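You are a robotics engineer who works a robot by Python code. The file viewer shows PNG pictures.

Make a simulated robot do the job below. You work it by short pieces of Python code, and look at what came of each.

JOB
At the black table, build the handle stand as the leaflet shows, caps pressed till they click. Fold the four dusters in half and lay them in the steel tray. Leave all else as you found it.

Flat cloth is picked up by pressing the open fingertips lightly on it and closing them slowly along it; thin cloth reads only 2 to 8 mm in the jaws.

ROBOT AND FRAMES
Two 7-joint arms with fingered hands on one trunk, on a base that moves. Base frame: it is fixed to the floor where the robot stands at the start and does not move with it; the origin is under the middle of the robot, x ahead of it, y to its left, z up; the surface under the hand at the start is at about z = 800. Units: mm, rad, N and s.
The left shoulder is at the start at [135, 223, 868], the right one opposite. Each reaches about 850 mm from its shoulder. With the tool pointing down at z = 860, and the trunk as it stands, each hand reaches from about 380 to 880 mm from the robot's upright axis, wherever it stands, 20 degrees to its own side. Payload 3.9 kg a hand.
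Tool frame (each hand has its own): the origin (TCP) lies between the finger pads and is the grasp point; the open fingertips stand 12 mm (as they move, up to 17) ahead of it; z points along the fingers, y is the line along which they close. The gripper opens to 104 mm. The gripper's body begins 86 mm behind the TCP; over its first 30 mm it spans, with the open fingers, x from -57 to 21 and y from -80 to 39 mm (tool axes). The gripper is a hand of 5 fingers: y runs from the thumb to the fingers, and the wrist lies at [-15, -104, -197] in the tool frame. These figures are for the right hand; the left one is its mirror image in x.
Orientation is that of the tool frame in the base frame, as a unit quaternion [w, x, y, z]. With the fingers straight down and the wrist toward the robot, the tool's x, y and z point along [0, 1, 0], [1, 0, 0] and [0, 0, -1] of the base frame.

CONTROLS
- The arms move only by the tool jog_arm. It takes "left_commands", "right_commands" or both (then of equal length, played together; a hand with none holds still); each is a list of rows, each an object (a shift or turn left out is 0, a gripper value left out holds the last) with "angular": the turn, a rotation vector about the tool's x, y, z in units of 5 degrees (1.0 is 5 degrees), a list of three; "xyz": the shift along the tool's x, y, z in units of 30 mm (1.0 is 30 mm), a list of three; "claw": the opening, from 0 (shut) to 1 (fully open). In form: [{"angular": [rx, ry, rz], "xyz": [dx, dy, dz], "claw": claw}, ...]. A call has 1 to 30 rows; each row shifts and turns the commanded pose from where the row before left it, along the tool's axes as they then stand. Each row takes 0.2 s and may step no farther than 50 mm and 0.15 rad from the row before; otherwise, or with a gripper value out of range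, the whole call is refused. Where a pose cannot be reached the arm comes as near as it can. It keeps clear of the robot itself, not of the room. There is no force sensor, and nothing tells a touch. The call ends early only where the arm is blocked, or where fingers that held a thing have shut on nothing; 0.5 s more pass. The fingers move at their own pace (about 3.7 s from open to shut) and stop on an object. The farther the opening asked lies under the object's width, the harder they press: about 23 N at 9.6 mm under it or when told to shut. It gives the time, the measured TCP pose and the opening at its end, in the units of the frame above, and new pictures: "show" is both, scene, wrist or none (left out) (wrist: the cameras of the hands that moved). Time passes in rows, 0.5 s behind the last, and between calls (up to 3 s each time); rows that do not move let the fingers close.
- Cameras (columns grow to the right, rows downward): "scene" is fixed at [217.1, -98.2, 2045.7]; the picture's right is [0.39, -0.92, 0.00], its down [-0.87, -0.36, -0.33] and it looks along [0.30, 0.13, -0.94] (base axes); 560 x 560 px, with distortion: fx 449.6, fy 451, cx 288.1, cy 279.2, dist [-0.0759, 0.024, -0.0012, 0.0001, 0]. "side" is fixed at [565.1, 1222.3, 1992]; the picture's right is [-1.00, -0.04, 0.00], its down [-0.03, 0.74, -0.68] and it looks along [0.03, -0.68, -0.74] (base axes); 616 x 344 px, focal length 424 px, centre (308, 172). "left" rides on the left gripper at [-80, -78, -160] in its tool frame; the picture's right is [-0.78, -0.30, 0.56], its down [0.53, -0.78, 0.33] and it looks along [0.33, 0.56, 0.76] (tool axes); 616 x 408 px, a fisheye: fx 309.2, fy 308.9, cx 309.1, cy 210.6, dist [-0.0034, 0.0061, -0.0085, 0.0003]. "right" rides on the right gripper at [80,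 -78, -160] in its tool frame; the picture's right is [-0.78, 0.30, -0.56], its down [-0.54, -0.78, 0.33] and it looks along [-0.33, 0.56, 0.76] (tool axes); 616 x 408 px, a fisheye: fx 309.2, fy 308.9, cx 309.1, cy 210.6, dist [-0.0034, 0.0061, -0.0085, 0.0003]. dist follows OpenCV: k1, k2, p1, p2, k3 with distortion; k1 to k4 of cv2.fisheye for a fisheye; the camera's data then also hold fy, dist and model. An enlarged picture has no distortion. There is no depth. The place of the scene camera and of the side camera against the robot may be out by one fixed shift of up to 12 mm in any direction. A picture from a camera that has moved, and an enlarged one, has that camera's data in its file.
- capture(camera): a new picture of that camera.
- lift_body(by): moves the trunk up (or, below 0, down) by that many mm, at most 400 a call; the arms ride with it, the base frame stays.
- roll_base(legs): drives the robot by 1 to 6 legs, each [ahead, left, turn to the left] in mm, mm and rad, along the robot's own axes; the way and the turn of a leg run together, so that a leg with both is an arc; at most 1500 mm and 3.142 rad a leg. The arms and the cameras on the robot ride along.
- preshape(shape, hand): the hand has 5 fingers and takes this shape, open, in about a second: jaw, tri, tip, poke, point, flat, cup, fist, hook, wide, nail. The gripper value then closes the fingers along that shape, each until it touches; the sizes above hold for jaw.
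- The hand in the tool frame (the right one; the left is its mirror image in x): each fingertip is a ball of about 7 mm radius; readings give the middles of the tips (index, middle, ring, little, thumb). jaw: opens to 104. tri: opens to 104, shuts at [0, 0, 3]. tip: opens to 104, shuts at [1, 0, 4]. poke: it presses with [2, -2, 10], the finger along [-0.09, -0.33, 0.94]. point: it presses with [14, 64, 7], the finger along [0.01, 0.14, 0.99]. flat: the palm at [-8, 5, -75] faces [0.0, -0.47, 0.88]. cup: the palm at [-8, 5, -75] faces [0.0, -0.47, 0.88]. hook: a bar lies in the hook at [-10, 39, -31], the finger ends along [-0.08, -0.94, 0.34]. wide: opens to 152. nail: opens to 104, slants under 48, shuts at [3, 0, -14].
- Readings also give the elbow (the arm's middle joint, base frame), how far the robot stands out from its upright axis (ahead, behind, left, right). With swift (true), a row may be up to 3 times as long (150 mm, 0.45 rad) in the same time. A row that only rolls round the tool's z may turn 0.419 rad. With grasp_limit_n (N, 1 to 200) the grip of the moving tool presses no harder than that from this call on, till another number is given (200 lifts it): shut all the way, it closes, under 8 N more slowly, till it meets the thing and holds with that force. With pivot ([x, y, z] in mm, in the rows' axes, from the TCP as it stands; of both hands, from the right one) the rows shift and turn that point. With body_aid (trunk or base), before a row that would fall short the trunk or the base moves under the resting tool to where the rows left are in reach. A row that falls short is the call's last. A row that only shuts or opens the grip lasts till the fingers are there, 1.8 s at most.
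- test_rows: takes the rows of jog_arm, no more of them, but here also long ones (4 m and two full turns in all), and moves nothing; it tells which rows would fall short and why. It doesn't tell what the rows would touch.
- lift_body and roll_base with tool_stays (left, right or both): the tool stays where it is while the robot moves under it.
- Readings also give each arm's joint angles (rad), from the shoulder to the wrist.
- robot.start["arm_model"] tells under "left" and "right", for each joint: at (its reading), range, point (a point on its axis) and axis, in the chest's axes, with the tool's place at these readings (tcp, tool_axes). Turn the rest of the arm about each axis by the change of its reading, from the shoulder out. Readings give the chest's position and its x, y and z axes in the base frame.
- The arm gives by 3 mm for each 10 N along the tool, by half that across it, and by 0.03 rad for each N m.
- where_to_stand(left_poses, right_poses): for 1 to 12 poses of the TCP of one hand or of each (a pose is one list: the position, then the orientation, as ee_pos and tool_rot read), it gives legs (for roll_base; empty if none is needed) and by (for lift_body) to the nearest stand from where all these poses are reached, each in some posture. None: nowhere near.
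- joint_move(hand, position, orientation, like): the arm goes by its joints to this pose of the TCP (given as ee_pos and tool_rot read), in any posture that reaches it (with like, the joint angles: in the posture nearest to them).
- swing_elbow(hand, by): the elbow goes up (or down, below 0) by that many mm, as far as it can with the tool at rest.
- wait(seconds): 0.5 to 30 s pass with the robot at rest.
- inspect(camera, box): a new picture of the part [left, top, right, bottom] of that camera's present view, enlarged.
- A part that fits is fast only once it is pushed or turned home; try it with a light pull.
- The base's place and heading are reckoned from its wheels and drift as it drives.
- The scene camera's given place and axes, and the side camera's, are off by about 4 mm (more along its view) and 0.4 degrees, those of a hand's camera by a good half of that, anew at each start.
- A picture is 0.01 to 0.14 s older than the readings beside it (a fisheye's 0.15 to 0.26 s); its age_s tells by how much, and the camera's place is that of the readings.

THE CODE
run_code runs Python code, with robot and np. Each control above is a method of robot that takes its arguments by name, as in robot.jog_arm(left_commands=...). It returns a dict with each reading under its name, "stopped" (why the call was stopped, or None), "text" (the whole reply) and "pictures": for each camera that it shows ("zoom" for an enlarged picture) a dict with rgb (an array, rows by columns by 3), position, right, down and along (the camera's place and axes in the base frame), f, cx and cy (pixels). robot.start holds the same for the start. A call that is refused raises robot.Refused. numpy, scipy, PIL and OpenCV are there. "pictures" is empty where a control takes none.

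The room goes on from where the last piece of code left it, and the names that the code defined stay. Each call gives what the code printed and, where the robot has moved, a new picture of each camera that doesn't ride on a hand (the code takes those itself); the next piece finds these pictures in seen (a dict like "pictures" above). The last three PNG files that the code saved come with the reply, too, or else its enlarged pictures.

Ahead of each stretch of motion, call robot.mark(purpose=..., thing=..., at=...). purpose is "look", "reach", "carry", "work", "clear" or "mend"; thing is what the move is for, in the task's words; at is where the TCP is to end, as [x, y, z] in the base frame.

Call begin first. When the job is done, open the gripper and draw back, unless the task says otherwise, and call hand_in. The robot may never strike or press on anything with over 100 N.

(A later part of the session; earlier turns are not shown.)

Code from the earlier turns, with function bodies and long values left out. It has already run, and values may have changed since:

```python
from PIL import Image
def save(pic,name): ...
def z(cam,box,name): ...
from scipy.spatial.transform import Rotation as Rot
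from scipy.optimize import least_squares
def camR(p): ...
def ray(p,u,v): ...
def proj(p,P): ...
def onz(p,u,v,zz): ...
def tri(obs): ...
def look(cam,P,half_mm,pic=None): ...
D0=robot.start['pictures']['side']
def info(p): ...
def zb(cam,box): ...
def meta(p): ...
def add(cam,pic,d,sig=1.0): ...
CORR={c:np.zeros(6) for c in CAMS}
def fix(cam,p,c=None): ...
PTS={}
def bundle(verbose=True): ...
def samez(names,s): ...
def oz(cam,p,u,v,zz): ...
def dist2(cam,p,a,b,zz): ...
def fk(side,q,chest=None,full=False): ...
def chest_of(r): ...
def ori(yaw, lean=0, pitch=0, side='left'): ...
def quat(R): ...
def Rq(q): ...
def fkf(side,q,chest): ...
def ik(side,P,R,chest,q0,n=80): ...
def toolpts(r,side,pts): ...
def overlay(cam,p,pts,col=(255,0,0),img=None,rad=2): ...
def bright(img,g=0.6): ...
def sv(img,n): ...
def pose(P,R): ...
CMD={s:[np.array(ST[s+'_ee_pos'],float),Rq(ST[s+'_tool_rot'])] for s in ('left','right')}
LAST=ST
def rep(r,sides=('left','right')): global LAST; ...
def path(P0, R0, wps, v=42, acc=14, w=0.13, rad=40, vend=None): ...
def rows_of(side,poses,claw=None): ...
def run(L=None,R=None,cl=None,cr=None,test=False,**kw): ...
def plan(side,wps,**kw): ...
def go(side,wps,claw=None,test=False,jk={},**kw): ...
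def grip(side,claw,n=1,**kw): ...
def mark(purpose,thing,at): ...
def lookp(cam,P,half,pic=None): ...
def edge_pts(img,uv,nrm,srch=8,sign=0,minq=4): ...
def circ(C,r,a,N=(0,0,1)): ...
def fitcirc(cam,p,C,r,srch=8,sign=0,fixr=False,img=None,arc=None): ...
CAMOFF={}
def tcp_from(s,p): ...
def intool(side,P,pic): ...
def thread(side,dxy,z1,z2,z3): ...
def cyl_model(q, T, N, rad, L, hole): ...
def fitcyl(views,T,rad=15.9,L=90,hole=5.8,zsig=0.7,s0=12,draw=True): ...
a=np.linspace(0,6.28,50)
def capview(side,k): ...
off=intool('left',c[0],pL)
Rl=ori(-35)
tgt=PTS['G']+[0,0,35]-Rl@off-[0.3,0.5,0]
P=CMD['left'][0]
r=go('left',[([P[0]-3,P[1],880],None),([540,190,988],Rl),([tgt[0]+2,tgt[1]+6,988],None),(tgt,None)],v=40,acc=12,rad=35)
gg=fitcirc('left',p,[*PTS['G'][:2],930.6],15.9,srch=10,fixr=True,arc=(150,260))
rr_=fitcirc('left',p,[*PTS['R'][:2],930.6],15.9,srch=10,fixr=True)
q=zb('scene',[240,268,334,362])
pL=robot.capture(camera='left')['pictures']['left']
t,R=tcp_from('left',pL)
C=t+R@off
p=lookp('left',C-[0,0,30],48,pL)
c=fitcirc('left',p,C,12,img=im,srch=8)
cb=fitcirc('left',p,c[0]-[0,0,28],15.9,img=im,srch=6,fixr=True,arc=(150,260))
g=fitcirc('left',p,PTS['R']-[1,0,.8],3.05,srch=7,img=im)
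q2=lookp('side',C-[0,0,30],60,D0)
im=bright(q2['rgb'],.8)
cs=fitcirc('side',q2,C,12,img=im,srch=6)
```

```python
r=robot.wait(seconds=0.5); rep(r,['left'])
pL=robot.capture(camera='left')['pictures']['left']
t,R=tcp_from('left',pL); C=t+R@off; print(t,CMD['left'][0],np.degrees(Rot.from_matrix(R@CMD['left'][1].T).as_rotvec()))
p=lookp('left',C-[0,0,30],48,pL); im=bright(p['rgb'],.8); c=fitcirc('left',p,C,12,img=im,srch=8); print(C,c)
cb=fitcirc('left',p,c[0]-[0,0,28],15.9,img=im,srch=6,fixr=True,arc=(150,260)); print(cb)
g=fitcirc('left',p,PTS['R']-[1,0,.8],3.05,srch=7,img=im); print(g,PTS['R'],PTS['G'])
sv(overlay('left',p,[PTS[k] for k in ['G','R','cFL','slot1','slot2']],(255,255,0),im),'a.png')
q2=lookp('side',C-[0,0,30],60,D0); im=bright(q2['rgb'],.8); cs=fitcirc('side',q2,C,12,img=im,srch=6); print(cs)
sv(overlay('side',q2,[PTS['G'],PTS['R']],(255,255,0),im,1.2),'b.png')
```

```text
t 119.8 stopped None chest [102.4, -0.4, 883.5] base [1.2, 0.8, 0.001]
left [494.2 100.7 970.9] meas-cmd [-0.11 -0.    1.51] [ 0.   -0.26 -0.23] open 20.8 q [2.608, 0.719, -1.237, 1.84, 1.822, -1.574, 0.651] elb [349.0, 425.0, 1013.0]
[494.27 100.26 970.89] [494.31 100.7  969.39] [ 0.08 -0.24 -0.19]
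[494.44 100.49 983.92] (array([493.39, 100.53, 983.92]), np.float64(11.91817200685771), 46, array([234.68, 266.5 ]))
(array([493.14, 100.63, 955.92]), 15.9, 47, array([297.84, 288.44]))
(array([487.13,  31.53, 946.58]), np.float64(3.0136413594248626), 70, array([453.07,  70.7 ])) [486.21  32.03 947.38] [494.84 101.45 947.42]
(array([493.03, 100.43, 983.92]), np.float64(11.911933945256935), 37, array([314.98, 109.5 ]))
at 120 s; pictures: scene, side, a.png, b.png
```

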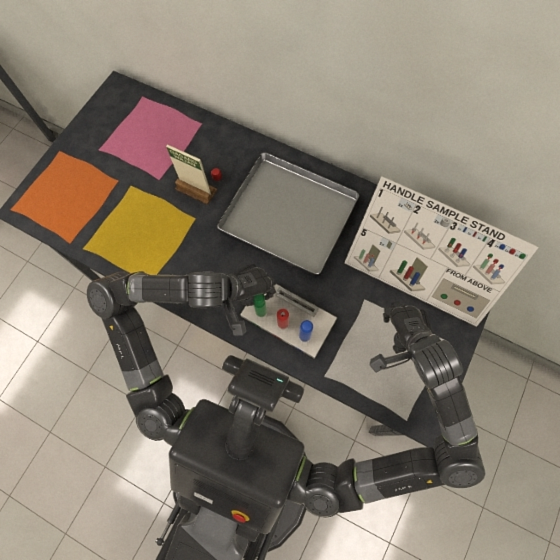

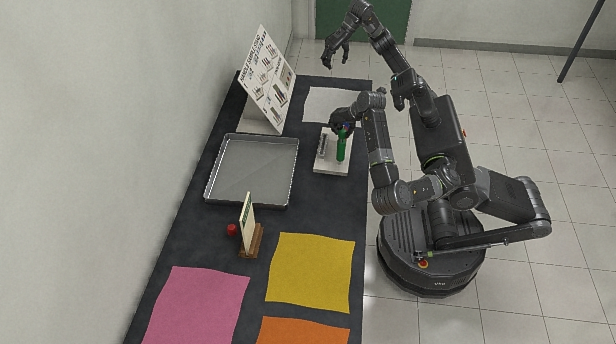

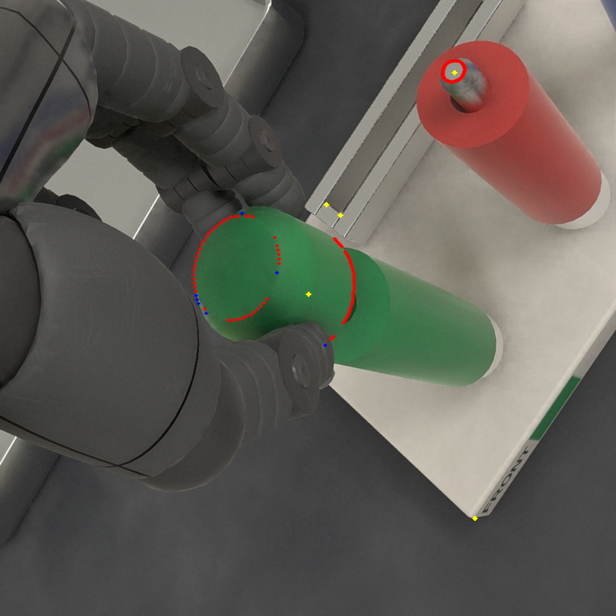

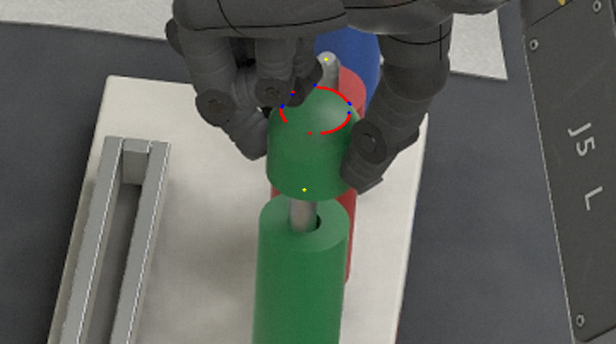

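```python
P=CMD['left'][0]+np.array([1.9,.6,0])
r=go('left',[([P[0],P[1],965.5],None),([P[0],P[1],945],None)],v=5,acc=3,rad=2)
assert r['left_ee_pos'][2]-945<6
mark('work','green cap',[P[0],P[1],946])
r=go('left',[([P[0],P[1],934],None)],v=2.5,acc=2.5); print(r['left_fingertips'])
p,q2=capview('left','G')
```

```text
t 121.3 stopped None chest [101.9, -0.4, 883.7] base [1.2, 0.8, 0.001]
left [496.1 101.6 948.6] meas-cmd [-0.11  0.3   3.6 ] [-0.04 -0.41 -0.08] open 20.8 q [2.562, 0.749, -1.244, 1.904, 1.789, -1.538, 0.67] elb [350.0, 432.0, 1000.0]
t 122.4 stopped None chest [100.3, -0.4, 884.1] base [1.2, 0.8, 0.001]
left [496.3 101.3 946. ] meas-cmd [ 0.09 -0.   12.  ] [-0.6  -0.83 -0.08] open 21.8 q [2.55, 0.756, -1.243, 1.915, 1.777, -1.525, 0.674] elb [350.0, 434.0, 997.0]
[[-9.1, 16.9, 3.0], [7.8, 16.5, 3.4], [25.0, -5.0, -66.1], [36.8, -4.9, -70.8], [-0.8, -21.7, 4.3]]
tcp [496.42 100.84 946.01] cmd [496.21 101.3  934.  ]
cap top z (side) [494.66 101.45 960.92] (np.float64(11.932251189590566), 35)
at 122 s; pictures: scene, side, a.png, b.png
```

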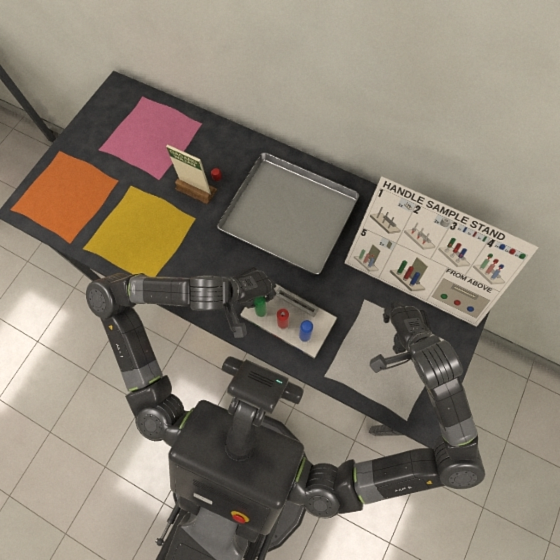

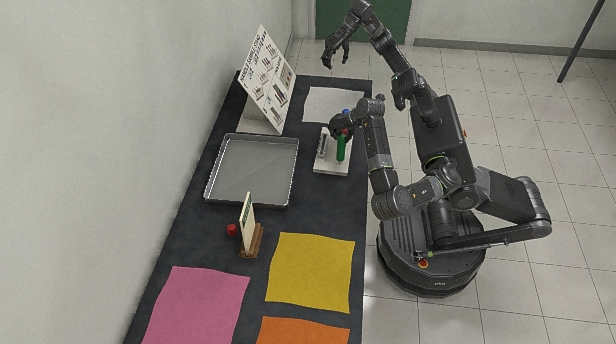

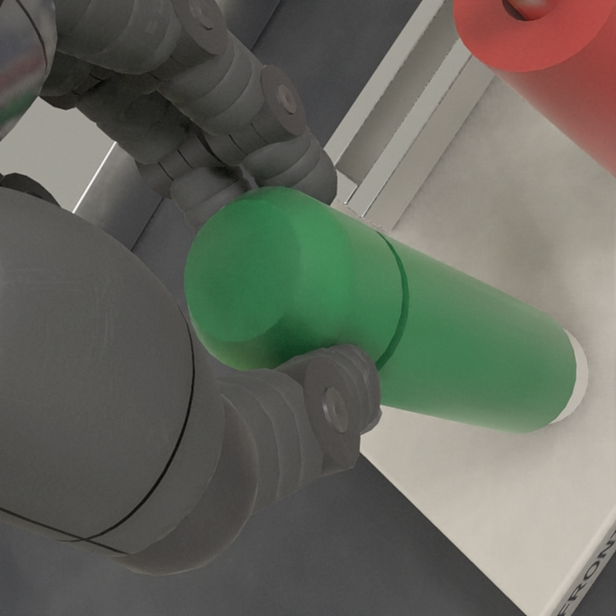

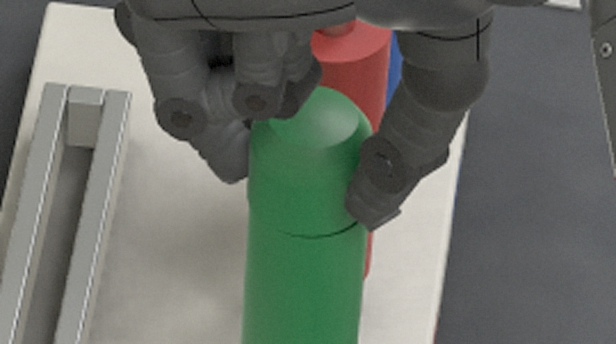

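```python
mark('work','green cap',[P[0],P[1],953])
r=go('left',[([P[0],P[1],944.5],None)],v=7,acc=7)
r=go('left',[([P[0],P[1],952.5],None)],v=2,acc=2,claw=0,jk=dict(grasp_limit_n=2)); print(r['left_fingertips'])
p,q2=capview('left','G')
```

```text
t 123.3 stopped None chest [102.3, -0.4, 883.2] base [1.2, 0.8, 0.001]
left [496.3 101.3 947.2] meas-cmd [ 0.09 -0.    2.7 ] [-0.04 -0.41 -0.23] open 21.4 q [2.557, 0.747, -1.237, 1.906, 1.785, -1.541, 0.674] elb [351.0, 432.0, 999.0]
t 124.5 stopped None chest [103.0, -0.3, 883.4] base [1.2, 0.8, 0.001]
left [496.3 101.4 951.7] meas-cmd [ 0.09  0.1  -0.8 ] [ 0.06 -0.36 -0.08] open 23.8 q [2.564, 0.742, -1.234, 1.894, 1.791, -1.552, 0.67] elb [351.0, 430.0, 1001.0]
[[-8.8, 17.4, 3.5], [9.3, 18.3, 3.7], [25.3, -7.1, -61.5], [37.1, -7.1, -67.5], [-1.2, -23.1, 3.4]]
tcp [496.29 101.05 951.74] cmd [496.21 101.3  952.5 ]
cap top z (side) [494.74 101.45 960.94] (np.float64(11.944737427849184), 41)
at 125 s; pictures: scene, side, a.png, b.png
```

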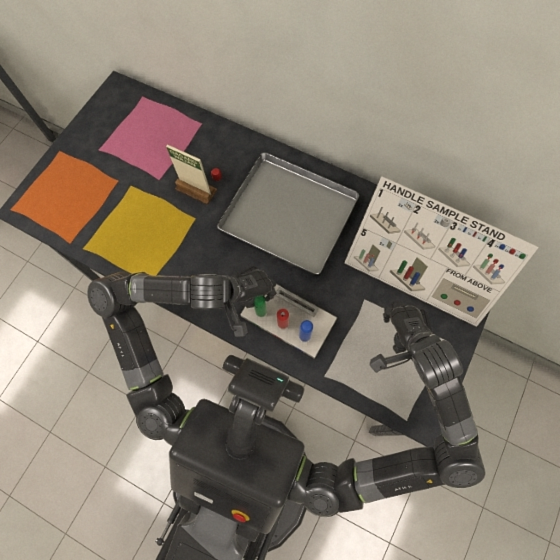

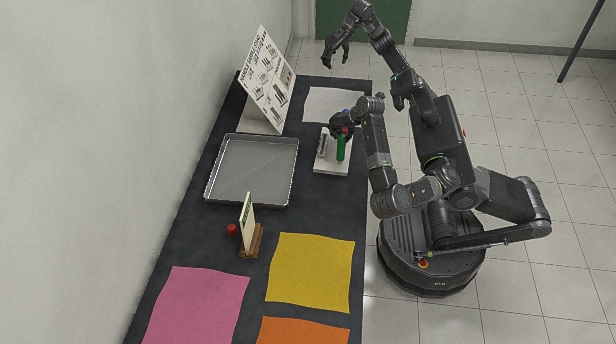

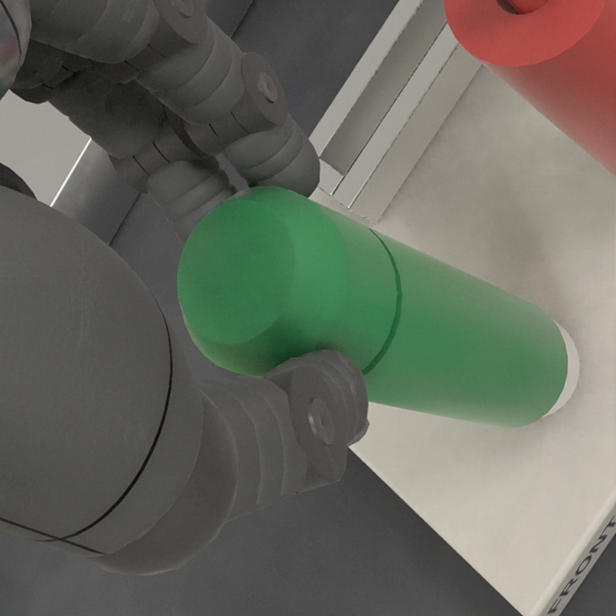

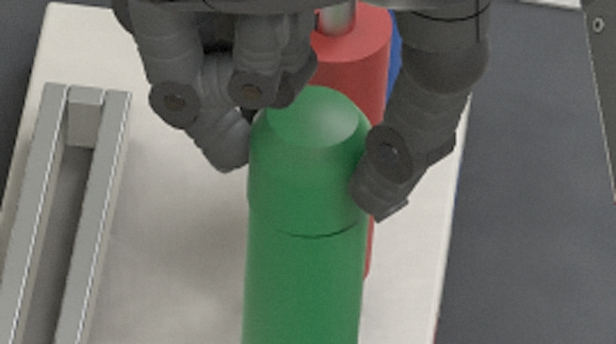

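```python
rp=[pose([855.5,420.5,815],ori(75,side='right')),pose([855.5,420.5,900],ori(75,side='right')),pose([486,32,945],ori(45,side='right')),pose([486,32,990],ori(45,side='right'))]
lp=[pose([787,460,975],ori(-4)),pose([787,460,1040],ori(-4)),pose([560,22,1040],ori(-7)),pose([560,22,990],ori(-7))]
print(robot.where_to_stand(left_poses=lp,right_poses=rp)['text'])
print(robot.where_to_stand(right_poses=rp)['text'])
print(robot.where_to_stand(right_poses=rp[:2],left_poses=lp[:2])['text'])
def chest_at(bx,by,bh,h,pitch=26.5,cx=101):
    Rz=Rot.from_euler('z',bh,degrees=True).as_matrix()
    return np.array([bx,by,0])+Rz@np.array([cx,0,884.5+h]), Rz@Rot.from_euler('y',pitch,degrees=True).as_matrix()
QL=np.array([2.3,1.0,-1.2,1.7,1.8,-1.45,0.0]); QR=np.array([2.3,1.0,-1.2,1.7,-1.8,1.45,-1.6])
def evalstand(ch,tests):
    o=[]
    for s,P,R in tests:
        q,e,m,pts=ik(s,np.array(P,float),R,ch,QL if s=='left' else QR,50); o.append(round(m,2) if e<2 else -round(e))
    return o
T_=[('right',[855.5,420.5,815],ori(70,side='right')),('right',[486,32,945],ori(45,side='right')),('right',[486,32,990],ori(30,side='right')),('left',[787,460,975],ori(-4)),('left',[560,22,1030],ori(-7))]
for b in [(150,300,0),(200,300,0),(150,350,0),(150,300,20),(200,200,25),(150,400,-15),(200,350,-15)]:
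    for h in (0,150,300):
        print(b,h,evalstand(chest_at(*b,h),T_))
```

```text
legs: None
by: None
legs: [[300.0, 375.0, 0.0]]
by: 100.0
legs: [[300.0, 375.0, 0.0]]
by: 100.0
(150, 300, 0) 0 [-263, np.float64(0.15), np.float64(0.03), np.float64(0.32), -153]
(150, 300, 0) 150 [-229, -35, np.float64(0.0), np.float64(0.5), -74]
(150, 300, 0) 300 [-350, -167, -182, np.float64(0.62), -101]
(200, 300, 0) 0 [-130, np.float64(0.11), -8, np.float64(0.27), -142]
(200, 300, 0) 150 [-127, -86, -43, np.float64(0.46), -84]
(200, 300, 0) 300 [-182, -302, -271, np.float64(0.43), -135]
(150, 350, 0) 0 [-221, np.float64(0.09), -9, np.float64(0.33), -229]
(150, 350, 0) 150 [-219, -81, np.float64(0.06), np.float64(0.49), -199]
(150, 350, 0) 300 [-312, -176, -121, np.float64(0.63), -216]
(150, 300, 20) 0 [-107, np.float64(0.04), -178, np.float64(0.42), -366]
(150, 300, 20) 150 [-110, -19, np.float64(0.04), np.float64(0.57), -302]
(150, 300, 20) 300 [-152, -223, -142, np.float64(0.61), -357]
(200, 200, 25) 0 [-17, -48, -137, np.float64(0.44), -165]
(200, 200, 25) 150 [np.float64(0.0), -133, -85, np.float64(0.62), -117]
(200, 200, 25) 300 [np.float64(0.01), -239, -208, np.float64(0.77), -208]
(150, 400, -15) 0 [-341, -17, np.float64(0.12), np.float64(0.21), -168]
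(150, 400, -15) 150 [-406, -119, np.float64(0.0), np.float64(0.38), -102]
(150, 400, -15) 300 [-459, -187, -49, np.float64(0.46), -91]
(200, 350, -15) 0 [-377, np.float64(0.15), np.float64(0.12), np.float64(0.13), -74]
(200, 350, -15) 150 [-256, -74, np.float64(0.06), np.float64(0.33), np.float64(0.0)]
(200, 350, -15) 300 [-461, -137, -115, np.float64(0.23), -26]
at 125 s; pictures: scene, side
```

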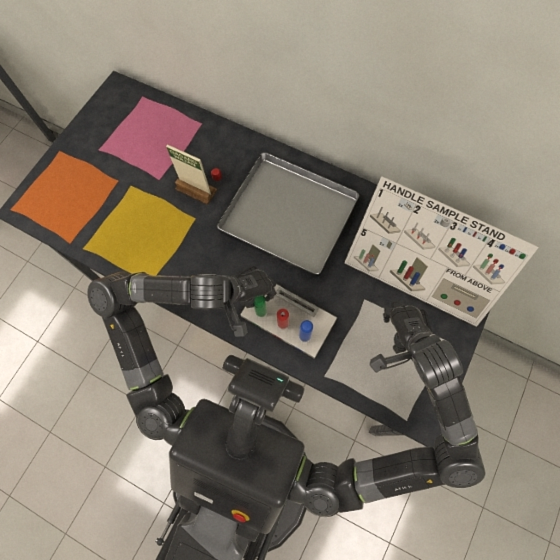

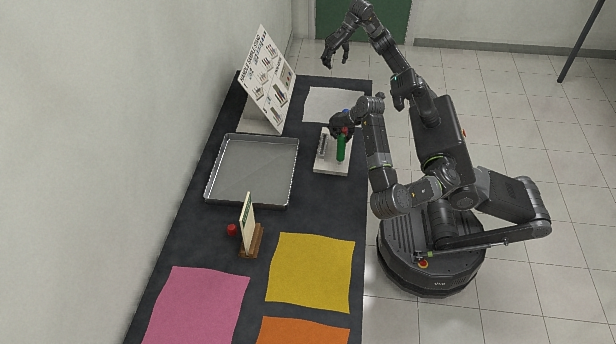

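```python
P=CMD['left'][0].copy(); mark('clear','green cap',[610,70,1050])
r=grip('left',44)
r=go('left',[([P[0],P[1],1010],None),([610,70,1050],ori(-4))],claw=44,v=36,acc=13,rad=25)
mark('reach','card',[787,460,975])
r=robot.lift_body(by=200,tool_stays='both'); rep(r); print(r['chest axes'],r['trunk travel left (down, up)'],r['stands out'])
```

```text
t 126.1 stopped None chest [102.4, -0.4, 883.5] base [1.2, 0.8, 0.001]
left [496.2 101.4 953.2] meas-cmd [-0.01  0.1   0.7 ] [ 0.   -0.26 -0.23] open 43.6 q [2.566, 0.738, -1.234, 1.888, 1.792, -1.553, 0.667] elb [351.0, 430.0, 1002.0]
t 128.8 stopped None chest [102.7, -0.8, 883.3] base [1.2, 0.8, 0.001]
left [ 609.7   70.4 1051.2] meas-cmd [-0.3  0.4  1.2] [-0.33 -0.15  0.03] open 43.6 q [2.763, 0.321, -1.428, 1.18, 1.607, -1.719, 0.817] elb [369.0, 308.0, 1080.0]
t 132.4 stopped None chest [-0.1, -1.1, 1113.8] base [1.2, 0.8, 0.001]
left [ 610.1   70.6 1049.7] meas-cmd [ 0.1  0.6 -0.3] [-0.16  0.01  0.03] open 43.6 q [2.046, 0.414, -1.714, 1.424, 1.381, -1.253, 0.995] elb [324.0, 337.0, 1222.0]
right [ 518.8 -231.5 1039.3] meas-cmd [-1.2 -1.5 -0.7] [ 0.  0. -0.] open 51.8 q [1.957, 1.028, -1.543, 1.805, -1.539, 1.183, -2.847] elb [216.0, -493.0, 1165.0]
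[[0.9953, 0.0001, -0.0971], [0.0, 1.0, 0.001], [0.0971, -0.001, 0.9953]] [-229.0, 162.0] [680.0, 400.0, 410.0, 560.0]
at 132 s; pictures: scene, side
```

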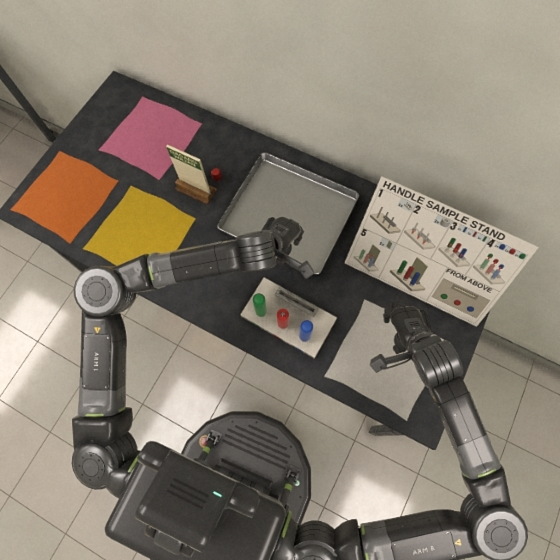

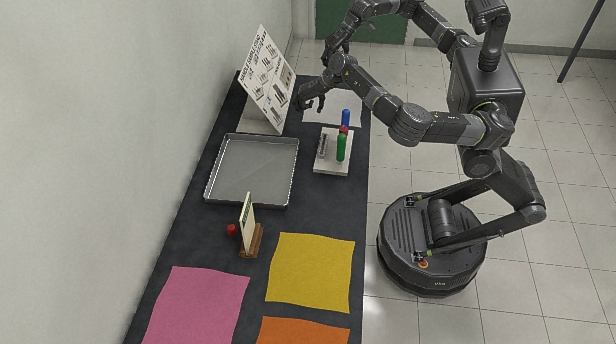

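```python
p=zb('side',[340,0,580,300]); im=bright(p['rgb'])
im=overlay('side',p,[[x,0,800] for x in range(0,400,50)],(255,0,0),im)
im=overlay('side',p,[[x,0,950] for x in range(0,400,50)],(255,255,0),im); sv(im,'a.png')
def chest2(bx,by,bh): return chest_at(bx,by,bh,229.3,5.57,0)
TB=[('right',[855.5,420.5,815],ori(15,side='right')),('right',[855.5,420.5,815],ori(30,side='right')),('left',[787,460,975],ori(-4)),('left',[787,460,1040],ori(-4)),('left',[640,640,1060],ori(-4))]
for b in [(200,400,0),(240,400,0),(240,450,0),(270,450,0),(240,400,10),(240,500,0)]: print(b,evalstand(chest2(*b),TB))
TA=[('right',[486,32,945],ori(30,side='right')),('right',[486,32,990],ori(15,side='right')),('left',[560,22,1030],ori(-7)),('left',[560,22,985],ori(-7)),('left',[525,-160,810],ori(-20)),('right',[505,-370,810],ori(10,side='right'))]
for b in [(0,0,0),(50,0,0),(50,-60,0),(80,-100,0),(50,-150,0),(80,-100,-5)]: print(b,evalstand(chest2(*b),TA))
```

```text
(200, 400, 0) [np.float64(0.52), np.float64(0.34), np.float64(0.66), np.float64(0.62), np.float64(0.37)]
(240, 400, 0) [np.float64(0.6), np.float64(0.57), np.float64(0.62), np.float64(0.59), np.float64(0.24)]
(240, 450, 0) [np.float64(0.73), np.float64(0.52), np.float64(0.61), np.float64(0.59), np.float64(0.23)]
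(270, 450, 0) [np.float64(0.66), np.float64(0.65), np.float64(0.59), np.float64(0.57), np.float64(0.14)]
(240, 400, 10) [np.float64(0.65), np.float64(0.73), np.float64(0.67), np.float64(0.64), np.float64(0.36)]
(240, 500, 0) [np.float64(0.74), np.float64(0.43), np.float64(0.61), np.float64(0.58), np.float64(0.25)]
(0, 0, 0) [np.float64(0.67), np.float64(0.7), np.float64(0.62), np.float64(0.64), np.float64(0.34), np.float64(0.38)]
(50, 0, 0) [np.float64(0.5), np.float64(0.53), np.float64(0.59), np.float64(0.61), np.float64(0.37), np.float64(0.45)]
(50, -60, 0) [np.float64(0.61), np.float64(0.54), np.float64(0.59), np.float64(0.59), np.float64(0.55), np.float64(0.43)]
(80, -100, 0) [np.float64(0.48), np.float64(0.41), np.float64(0.49), np.float64(0.44), np.float64(0.63), np.float64(0.29)]
(50, -150, 0) [np.float64(0.33), np.float64(0.26), np.float64(0.57), np.float64(0.53), np.float64(0.63), np.float64(0.36)]
(80, -100, -5) [np.float64(0.39), np.float64(0.32), np.float64(0.42), np.float64(0.37), np.float64(0.57), np.float64(0.35)]
at 132 s; pictures: a.png
```

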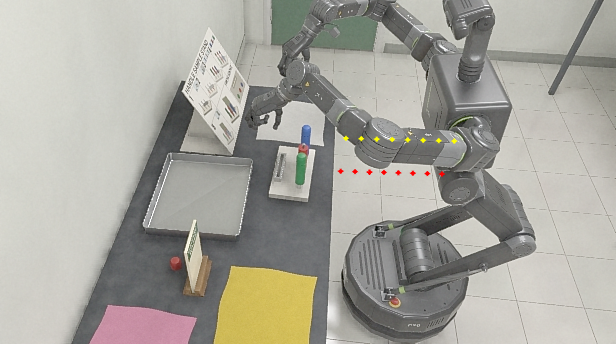

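```python
DR=np.zeros(4)  # world = Rz(DR[3]) (told - pivot) + pivot + DR[:3]
PIV=np.array([600.,200,0])
def toW(P,R=None,d=None):
    d=DR if d is None else d; Rz=Rot.from_euler('z',d[3]).as_matrix(); Pw=(np.array(P,float)-PIV)@Rz.T+PIV+d[:3]
    return Pw if R is None else (Pw,Rz@R)
def fix(cam,p,c=None,d=None):
    c=CORR[cam] if c is None else c
    q=dict(p); R=camR(p); U,_,Vt=np.linalg.svd(R); R=U@Vt
    q['position']=np.array(p['position'])+R.T@c[:3]
    R2=Rot.from_rotvec(c[3:]).as_matrix()@R
    if cam in ('left','right'):
        q['position'],Rt=toW(q['position'],R2.T,d); R2=Rt.T
    q['right'],q['down'],q['along']=R2
    return q
def tcp_from(s,p):
    R=camR(p).T@CAMOFF[s][1]; U,_,Vt=np.linalg.svd(R); R=U@Vt
    return toW(p['position']-R@CAMOFF[s][0],R)
def toolpts(r,side,pts): return toW(np.array(r[side+'_ee_pos'])+np.atleast_2d(pts)@Rq(r[side+'_tool_rot']).T)
def meas(r,s): return toW(r[s+'_ee_pos'],Rq(r[s+'_tool_rot']))
def rep(r,sides=('left','right')):
    global LAST; LAST=r
    print('t',r['clock'],'stopped',r['stopped'],'chest',r['chest position'],'base',r['robot x, y, heading'])
    for s in sides:
        P,R=meas(r,s)
        print(s,P,'meas-cmd',P-CMD[s][0],np.degrees(Rot.from_matrix(R@CMD[s][1].T).as_rotvec()),'open',r[s+'_opening'],'q',r[s+'_joint angles'],'elb',r[s+'_elbow'])
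def sync(r,sides=('left','right')):
    for s in sides: CMD[s]=list(meas(r,s))
def drive(x,y,h=0.0,**kw):
    bx,by,bh=LAST['robot x, y, heading']; B=toW([bx,by,0]); bh+=DR[3]
    d=Rot.from_euler('z',-bh).as_matrix()@(np.array([x,y,0])-B)
    r=robot.roll_base(legs=[[float(d[0]),float(d[1]),float(np.radians(h)-bh)]],**kw); sync(r); rep(r); return r
def drift(obs,free_z=False):
    # obs: (cam,pic,world point,(u,v)); updates DR, keeps CMD consistent
    global DR
    old=DR.copy()
    def f(x): return np.concatenate([proj(fix(c,p,d=x),P)-np.array(uv) for c,p,P,uv in obs]+[(x-old)/np.array([15,15,1.5 if free_z else .05,.02])])
    s=least_squares(f,old,loss='soft_l1',f_scale=2,x_scale=[1,1,1,.002]); 
    for k in CMD:
        Rz=Rot.from_euler('z',old[3]).as_matrix(); told=Rz.T@(CMD[k][0]-PIV-old[:3])+PIV; CMD[k]=list(toW(told,Rz.T@CMD[k][1],s.x))
    DR=s.x; print('drift',DR[:3],np.degrees(DR[3]),'res',np.hypot(*f(s.x)[:-4].reshape(-1,2).T).round(1))
r=drive(205,400)
r=robot.wait(seconds=0.5); sync(r); rep(r)
pL=robot.capture(camera='left')['pictures']['left']; pR=robot.capture(camera='right')['pictures']['right']
Image.fromarray(np.vstack([overlay('left',pL,list(PTS.values())),overlay('right',pR,list(PTS.values()))])).save('a.png')
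```

```text
t 135.9 stopped None chest [201.6, 393.9, 1113.8] base [202.1, 393.5, 0.001]
left [ 811.6  464.4 1051. ] meas-cmd [0. 0. 0.] [0. 0. 0.] open 43.6 q [2.047, 0.415, -1.712, 1.424, 1.381, -1.255, 0.997] elb [527.0, 732.0, 1223.0]
right [ 719.8  162.7 1040.4] meas-cmd [0. 0. 0.] [0. 0. 0.] open 51.8 q [1.958, 1.028, -1.541, 1.805, -1.538, 1.183, -2.847] elb [417.0, -98.0, 1165.0]
t 136.4 stopped None chest [201.8, 394.1, 1113.8] base [202.1, 393.5, 0.001]
left [ 811.9  464.6 1050.9] meas-cmd [0. 0. 0.] [0. 0. 0.] open 43.6 q [2.047, 0.415, -1.712, 1.424, 1.381, -1.253, 0.995] elb [527.0, 732.0, 1223.0]
right [ 720.1  162.7 1040.4] meas-cmd [0. 0. 0.] [0. 0. 0.] open 51.8 q [1.958, 1.028, -1.541, 1.805, -1.538, 1.183, -2.847] elb [417.0, -98.0, 1165.0]
at 136 s; pictures: scene, side, a.png
```

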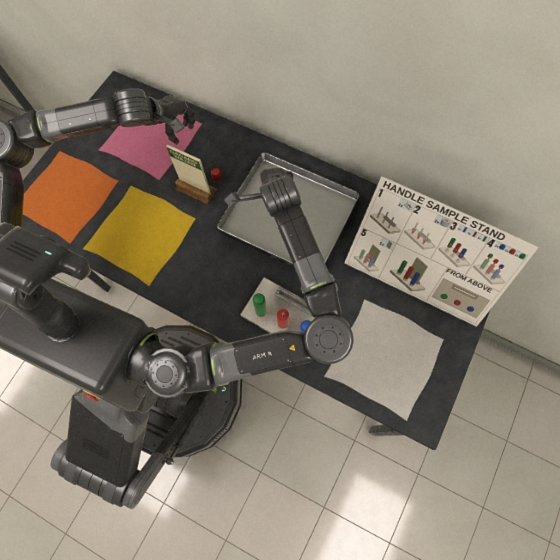

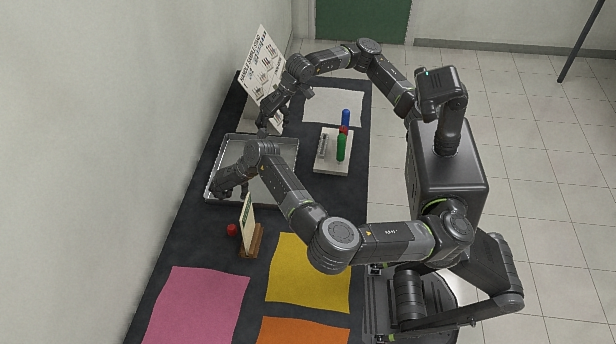

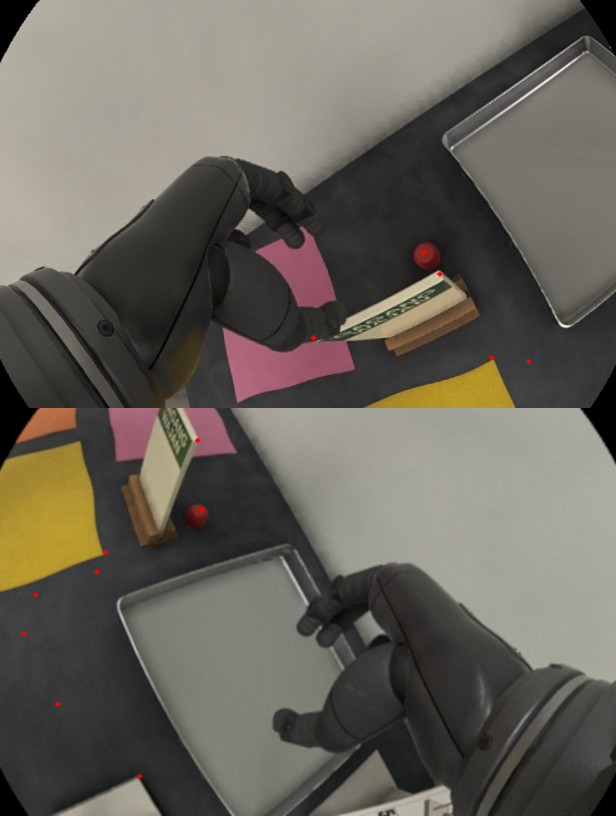

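```python
p1=zb('left',[320,215,520,385]); sv(overlay('left',p1,[PTS[k] for k in ['kR','kL','capR','yel1']],(0,255,255),bright(p1['rgb'],.8),1.5),'a.png')
p2=zb('right',[80,0,250,170]); sv(overlay('right',p2,[PTS[k] for k in ['kR','kL','capR','yel1']],(0,255,255),bright(p2['rgb'],.8),1.5),'b.png')
p3=zb('right',[90,325,190,408]); sv(overlay('right',p3,[PTS[k] for k in ['cBL']],(0,255,255),bright(p3['rgb'],.8),1.5),'c.png')
print([PTS[k] for k in ['kR','kL','capR','yel1']])
```

```text
[array([780.65, 405.72, 997.09]), array([789.03, 514.64, 998.47]), array([855.52, 420.45, 828.1 ]), array([695.57, 415.82, 802.14])]
at 136 s; pictures: a.png, b.png, c.png
```

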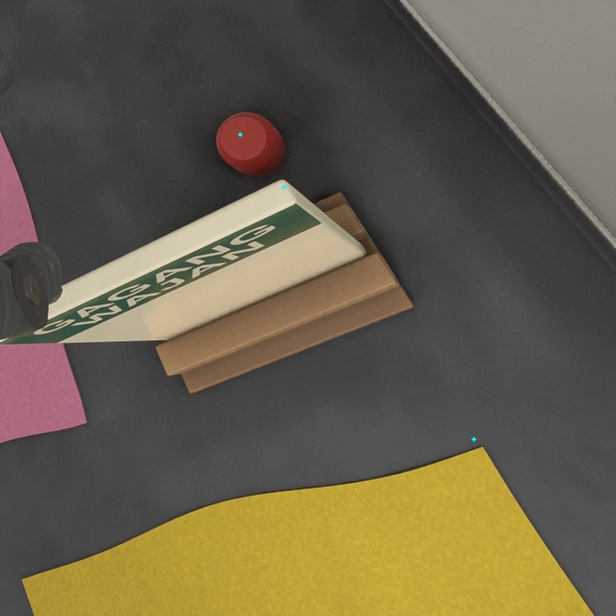

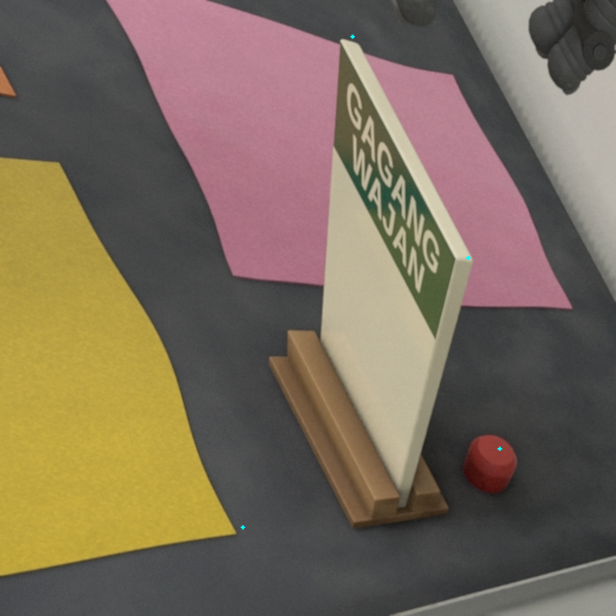

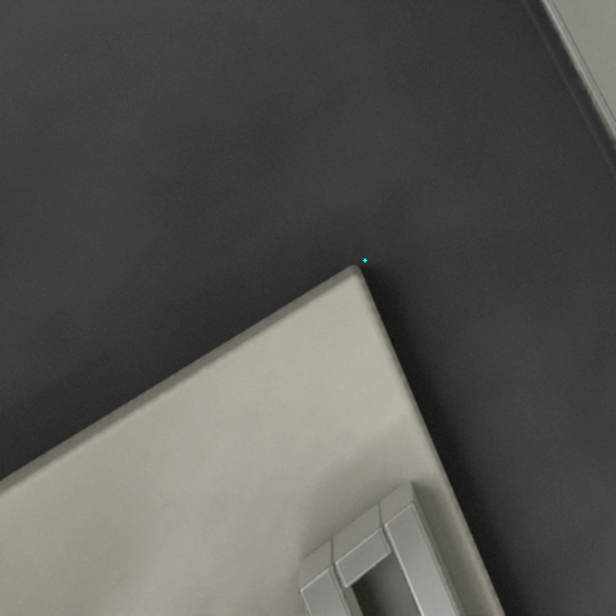

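```python
drift([('left',p1,PTS['yel1'],(483,447)),('left',p1,PTS['kR'],(295,204)),('left',p1,PTS['capR'],(242,136)),('right',p2,PTS['yel1'],(236,533)),('right',p2,PTS['kR'],(456,260)),('right',p2,PTS['kL'],(340,42)),('right',p2,PTS['capR'],(491,451)),('right',p3,PTS['cBL'],(358,266))],free_z=True)
f1,f2=fix('left',p1),fix('right',p2)
for n,a_,b_ in [('yel1',(483,447),(236,533)),('kR',(295,204),(456,260)),('kRback',(284,180),(470,259)),('capR',(242,136),(491,451)),('pink1',(87,423),(233,275)),('holderFR',(413,307),(357,527)),('holderTopFR',(396,284),(372,501)),('cardlowR',(366,255),(399,494))]:
    print(n,tri([(f1,*a_),(f2,*b_)]))
qs=lookp('side',[785,460,900],130,D0); sv(overlay('side',qs,[PTS['kR'],PTS['kL']],(0,255,255),bright(qs['rgb'],.8),1.5),'a.png')
print(CMD)
```

```text
drift [2.54 1.01 3.35] -0.423330881931845 res [1.7 3.  6.9 1.6 3.1 1.3 1.2 1.2]
yel1 (array([695.73, 414.99, 802.6 ]), array([0.13, 0.13]))
kR (array([779.66, 405.6 , 998.77]), array([0.2, 0.2]))
kRback (array([ 785.79,  404.41, 1000.43]), array([0.5, 0.5]))
capR (array([857.71, 420.65, 826.75]), array([2.16, 2.16]))
pink1 (array([775.45, 588.47, 801.69]), array([0.15, 0.15]))
holderFR (array([754.49, 402.04, 803.48]), array([1.29, 1.29]))
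holderTopFR (array([762.87, 402.04, 828.91]), array([0.4, 0.4]))
cardlowR (array([780.11, 404.54, 826.68]), array([0.52, 0.52]))
{'left': [array([ 816.39,  464.04, 1054.25]), array([[ 0.08,  1.  ,  0.  ],
       [ 1.  , -0.08, -0.  ],
       [-0.  ,  0.  , -1.  ]])], 'right': [array([ 722.36,  162.83, 1043.75]), array([[-0.49,  0.87,  0.  ],
       [ 0.87,  0.49,  0.  ],
       [ 0.  ,  0.  , -1.  ]])]}
at 136 s; pictures: a.png
```

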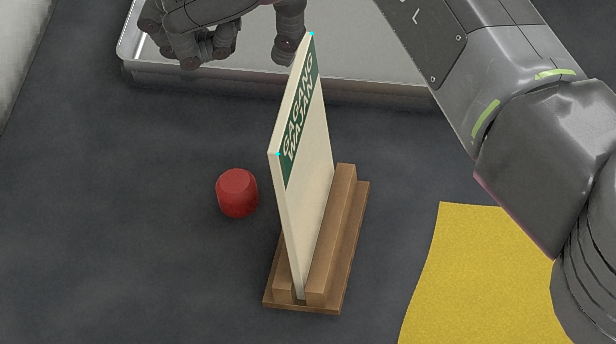

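```python
K=np.array([787.4,459.9,982]); Rk=ori(-4.5)
mark('reach','card',K)
r=go('left',[(K+[0,0,40],Rk),(K,None)],claw=36,v=24,acc=10,rad=15)
r=robot.wait(seconds=0.5); rep(r,['left'])
pL=robot.capture(camera='left')['pictures']['left']; pR=robot.capture(camera='right')['pictures']['right']
p1=lookp('left',K,65,pL); sv(overlay('left',p1,[PTS['kR'],PTS['kL']],(0,255,255),bright(p1['rgb'],.8),1.5),'a.png')
p2=lookp('right',K-[0,0,20],70,pR); sv(bright(p2['rgb'],.8),'b.png')
qs=lookp('side',K-[0,0,40],100,D0); sv(bright(qs['rgb'],.8),'c.png')
```

```text
t 137.7 stopped None chest [201.7, 394.0, 1113.9] base [202.1, 393.4, 0.001]
left [787.15 459.36 981.95] meas-cmd [-0.25 -0.54 -0.05] [-0.08 -0.08 -0.06] open 35.6 q [1.97, 0.466, -1.784, 1.627, 1.241, -1.194, 1.194] elb [529.0, 747.0, 1197.0]
t 138.2 stopped None chest [201.7, 394.1, 1113.8] base [202.1, 393.4, 0.001]
left [787.45 459.45 982.15] meas-cmd [ 0.05 -0.45  0.15] [-0.08 -0.08 -0.06] open 35.6 q [1.97, 0.466, -1.782, 1.625, 1.243, -1.194, 1.192] elb [529.0, 747.0, 1197.0]
at 138 s; pictures: scene, side, a.png, b.png, c.png
```

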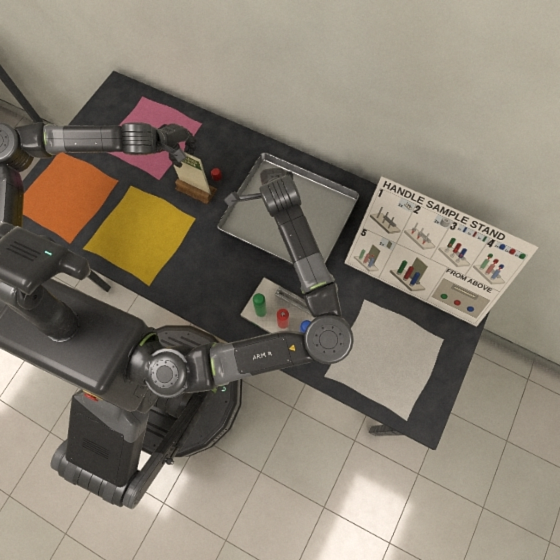

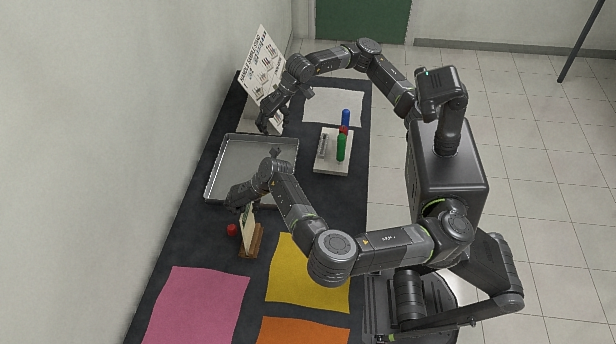

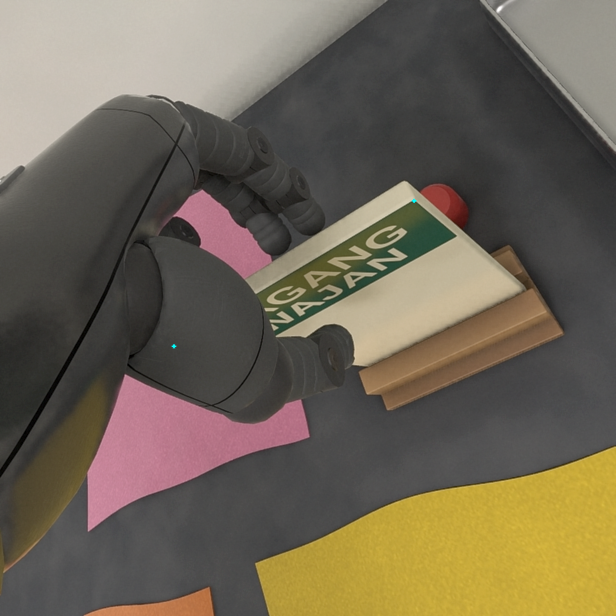

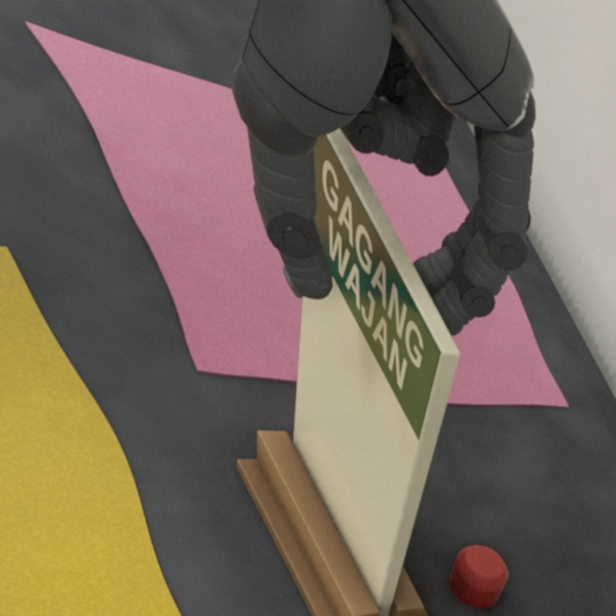

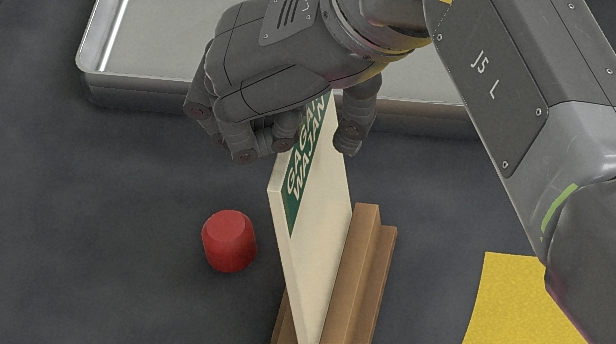

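```python
r=grip('left',0,grasp_limit_n=16); print(r['left_fingertips'])
mark('carry','card',[700,690,1060])
ps=plan('left',[(K+[0,0,30],None)],v=12,acc=6,vend=12)
ps+=path(*ps[-1],[(K+[0,0,78],None),([700,690,1060],None)],v=36,acc=12,rad=25)
r=run(L=ps); print(r['left_fingertips'])
pR=robot.capture(camera='right')['pictures']['right']; save(pR,'a.png')
qs=lookp('side',[700,690,980],150,D0); sv(bright(qs['rgb'],.8),'c.png')
Rr=ori(20,side='right')
go('right',[([840,400,930],Rr),([856,420.5,865],None)],claw=52,v=38,acc=13,rad=25,test=True)
```

```text
t 140.2 stopped None chest [201.8, 394.1, 1113.8] base [202.1, 393.4, 0.001]
left [787.45 459.35 982.15] meas-cmd [ 0.05 -0.55  0.15] [-0.08 -0.08 -0.06] open 1.7 q [1.97, 0.466, -1.782, 1.627, 1.241, -1.194, 1.194] elb [529.0, 747.0, 1197.0]
[[-8.9, 6.8, 4.0], [9.2, 7.7, 4.5], [25.0, -7.1, -60.8], [35.7, -7.4, -65.8], [0.1, -12.0, 3.0]]
t 144.0 stopped None chest [200.9, 395.4, 1114.0] base [202.1, 393.4, 0.001]
left [ 700.05  689.71 1059.55] meas-cmd [ 0.05 -0.29 -0.45] [-0.25 -0.07 -0.06] open 1.3 q [2.159, 1.161, -1.696, 1.943, 1.445, -1.314, 0.742] elb [373.0, 910.0, 1179.0]
[[-8.9, 6.8, 4.0], [9.2, 7.7, 4.5], [25.4, -4.7, -64.4], [37.1, -5.9, -71.4], [0.1, -12.0, 3.0]]
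every row is in reach
right fingertips at the last pose, as now bent (base frame): [[880.0, 442.0, 858.0], [886.0, 426.0, 858.0], [854.0, 397.0, 917.0], [857.0, 385.0, 924.0], [820.0, 411.0, 859.0]] rows 12
at 144 s; pictures: scene, side, a.png, c.png
```

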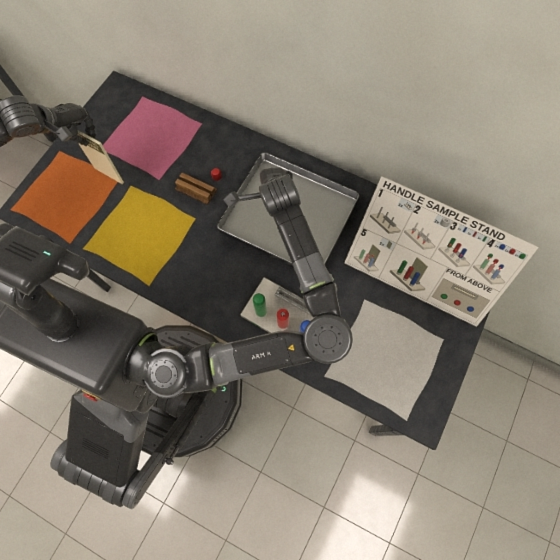

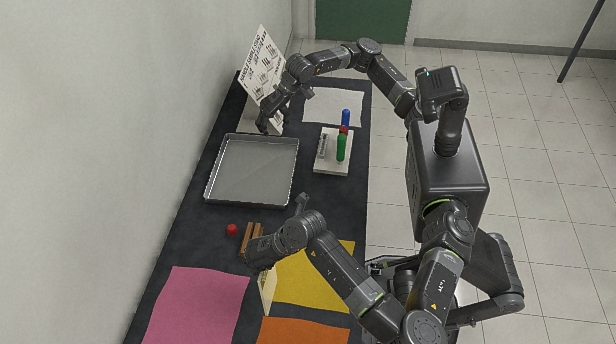

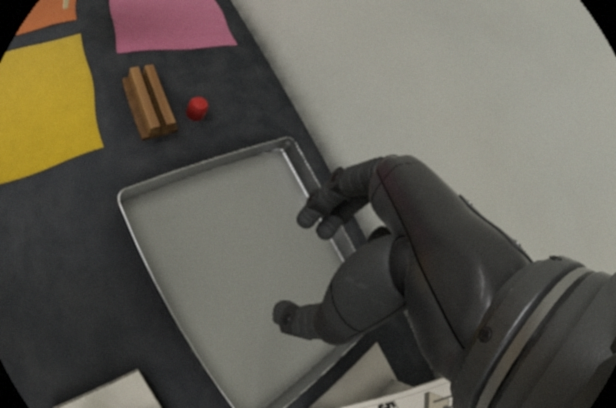

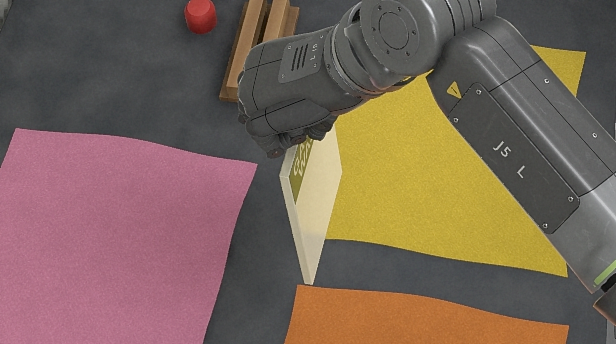

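```python
Rr=ori(27,side='right'); mark('reach','red cap',[856,420.5,815])
r=go('right',[([842,402,930],Rr),([856,420.5,862],None)],claw=48,v=38,acc=13,rad=25)
r=robot.wait(seconds=0.5); rep(r,['right'])
pR=robot.capture(camera='right')['pictures']['right']
p=lookp('right',PTS['capR']-[0,0,10],60,pR); im=bright(p['rgb'],.8); c=fitcirc('right',p,[*PTS['capR'][:2],828.3],12,img=im,srch=12); print(c,PTS['capR'])
im=overlay('right',p,circ([*c[0][:2],800.4],15.9,a),(255,255,0),im,1); sv(im,'a.png')
qs=lookp('side',[850,420,860],80,D0); sv(overlay('side',qs,np.vstack([toolpts(r,'right',r['right_fingertips']),PTS['capR']]),img=bright(qs['rgb'],.8)),'c.png')
```

```text
t 147.4 stopped None chest [201.8, 397.0, 1114.1] base [202.1, 393.4, 0.001]
right [856.18 421.55 862.25] meas-cmd [0.18 1.05 0.25] [ 0.1  -0.06  0.16] open 48.2 q [1.628, 0.175, -1.693, 1.089, -1.88, 0.864, -2.569] elb [565.0, 134.0, 1097.1]
t 147.9 stopped None chest [201.8, 397.0, 1114.1] base [202.1, 393.4, 0.001]
right [856.27 421.34 862.45] meas-cmd [0.27 0.84 0.45] [ 0.1  -0.06  0.16] open 48.2 q [1.628, 0.176, -1.693, 1.089, -1.88, 0.864, -2.569] elb [565.0, 134.0, 1097.1]
(array([858.45, 418.46, 828.3 ]), np.float64(12.339312026663965), 54, array([354.13, 275.67])) [855.52 420.45 828.1 ]
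at 148 s; pictures: scene, side, a.png, c.png
```

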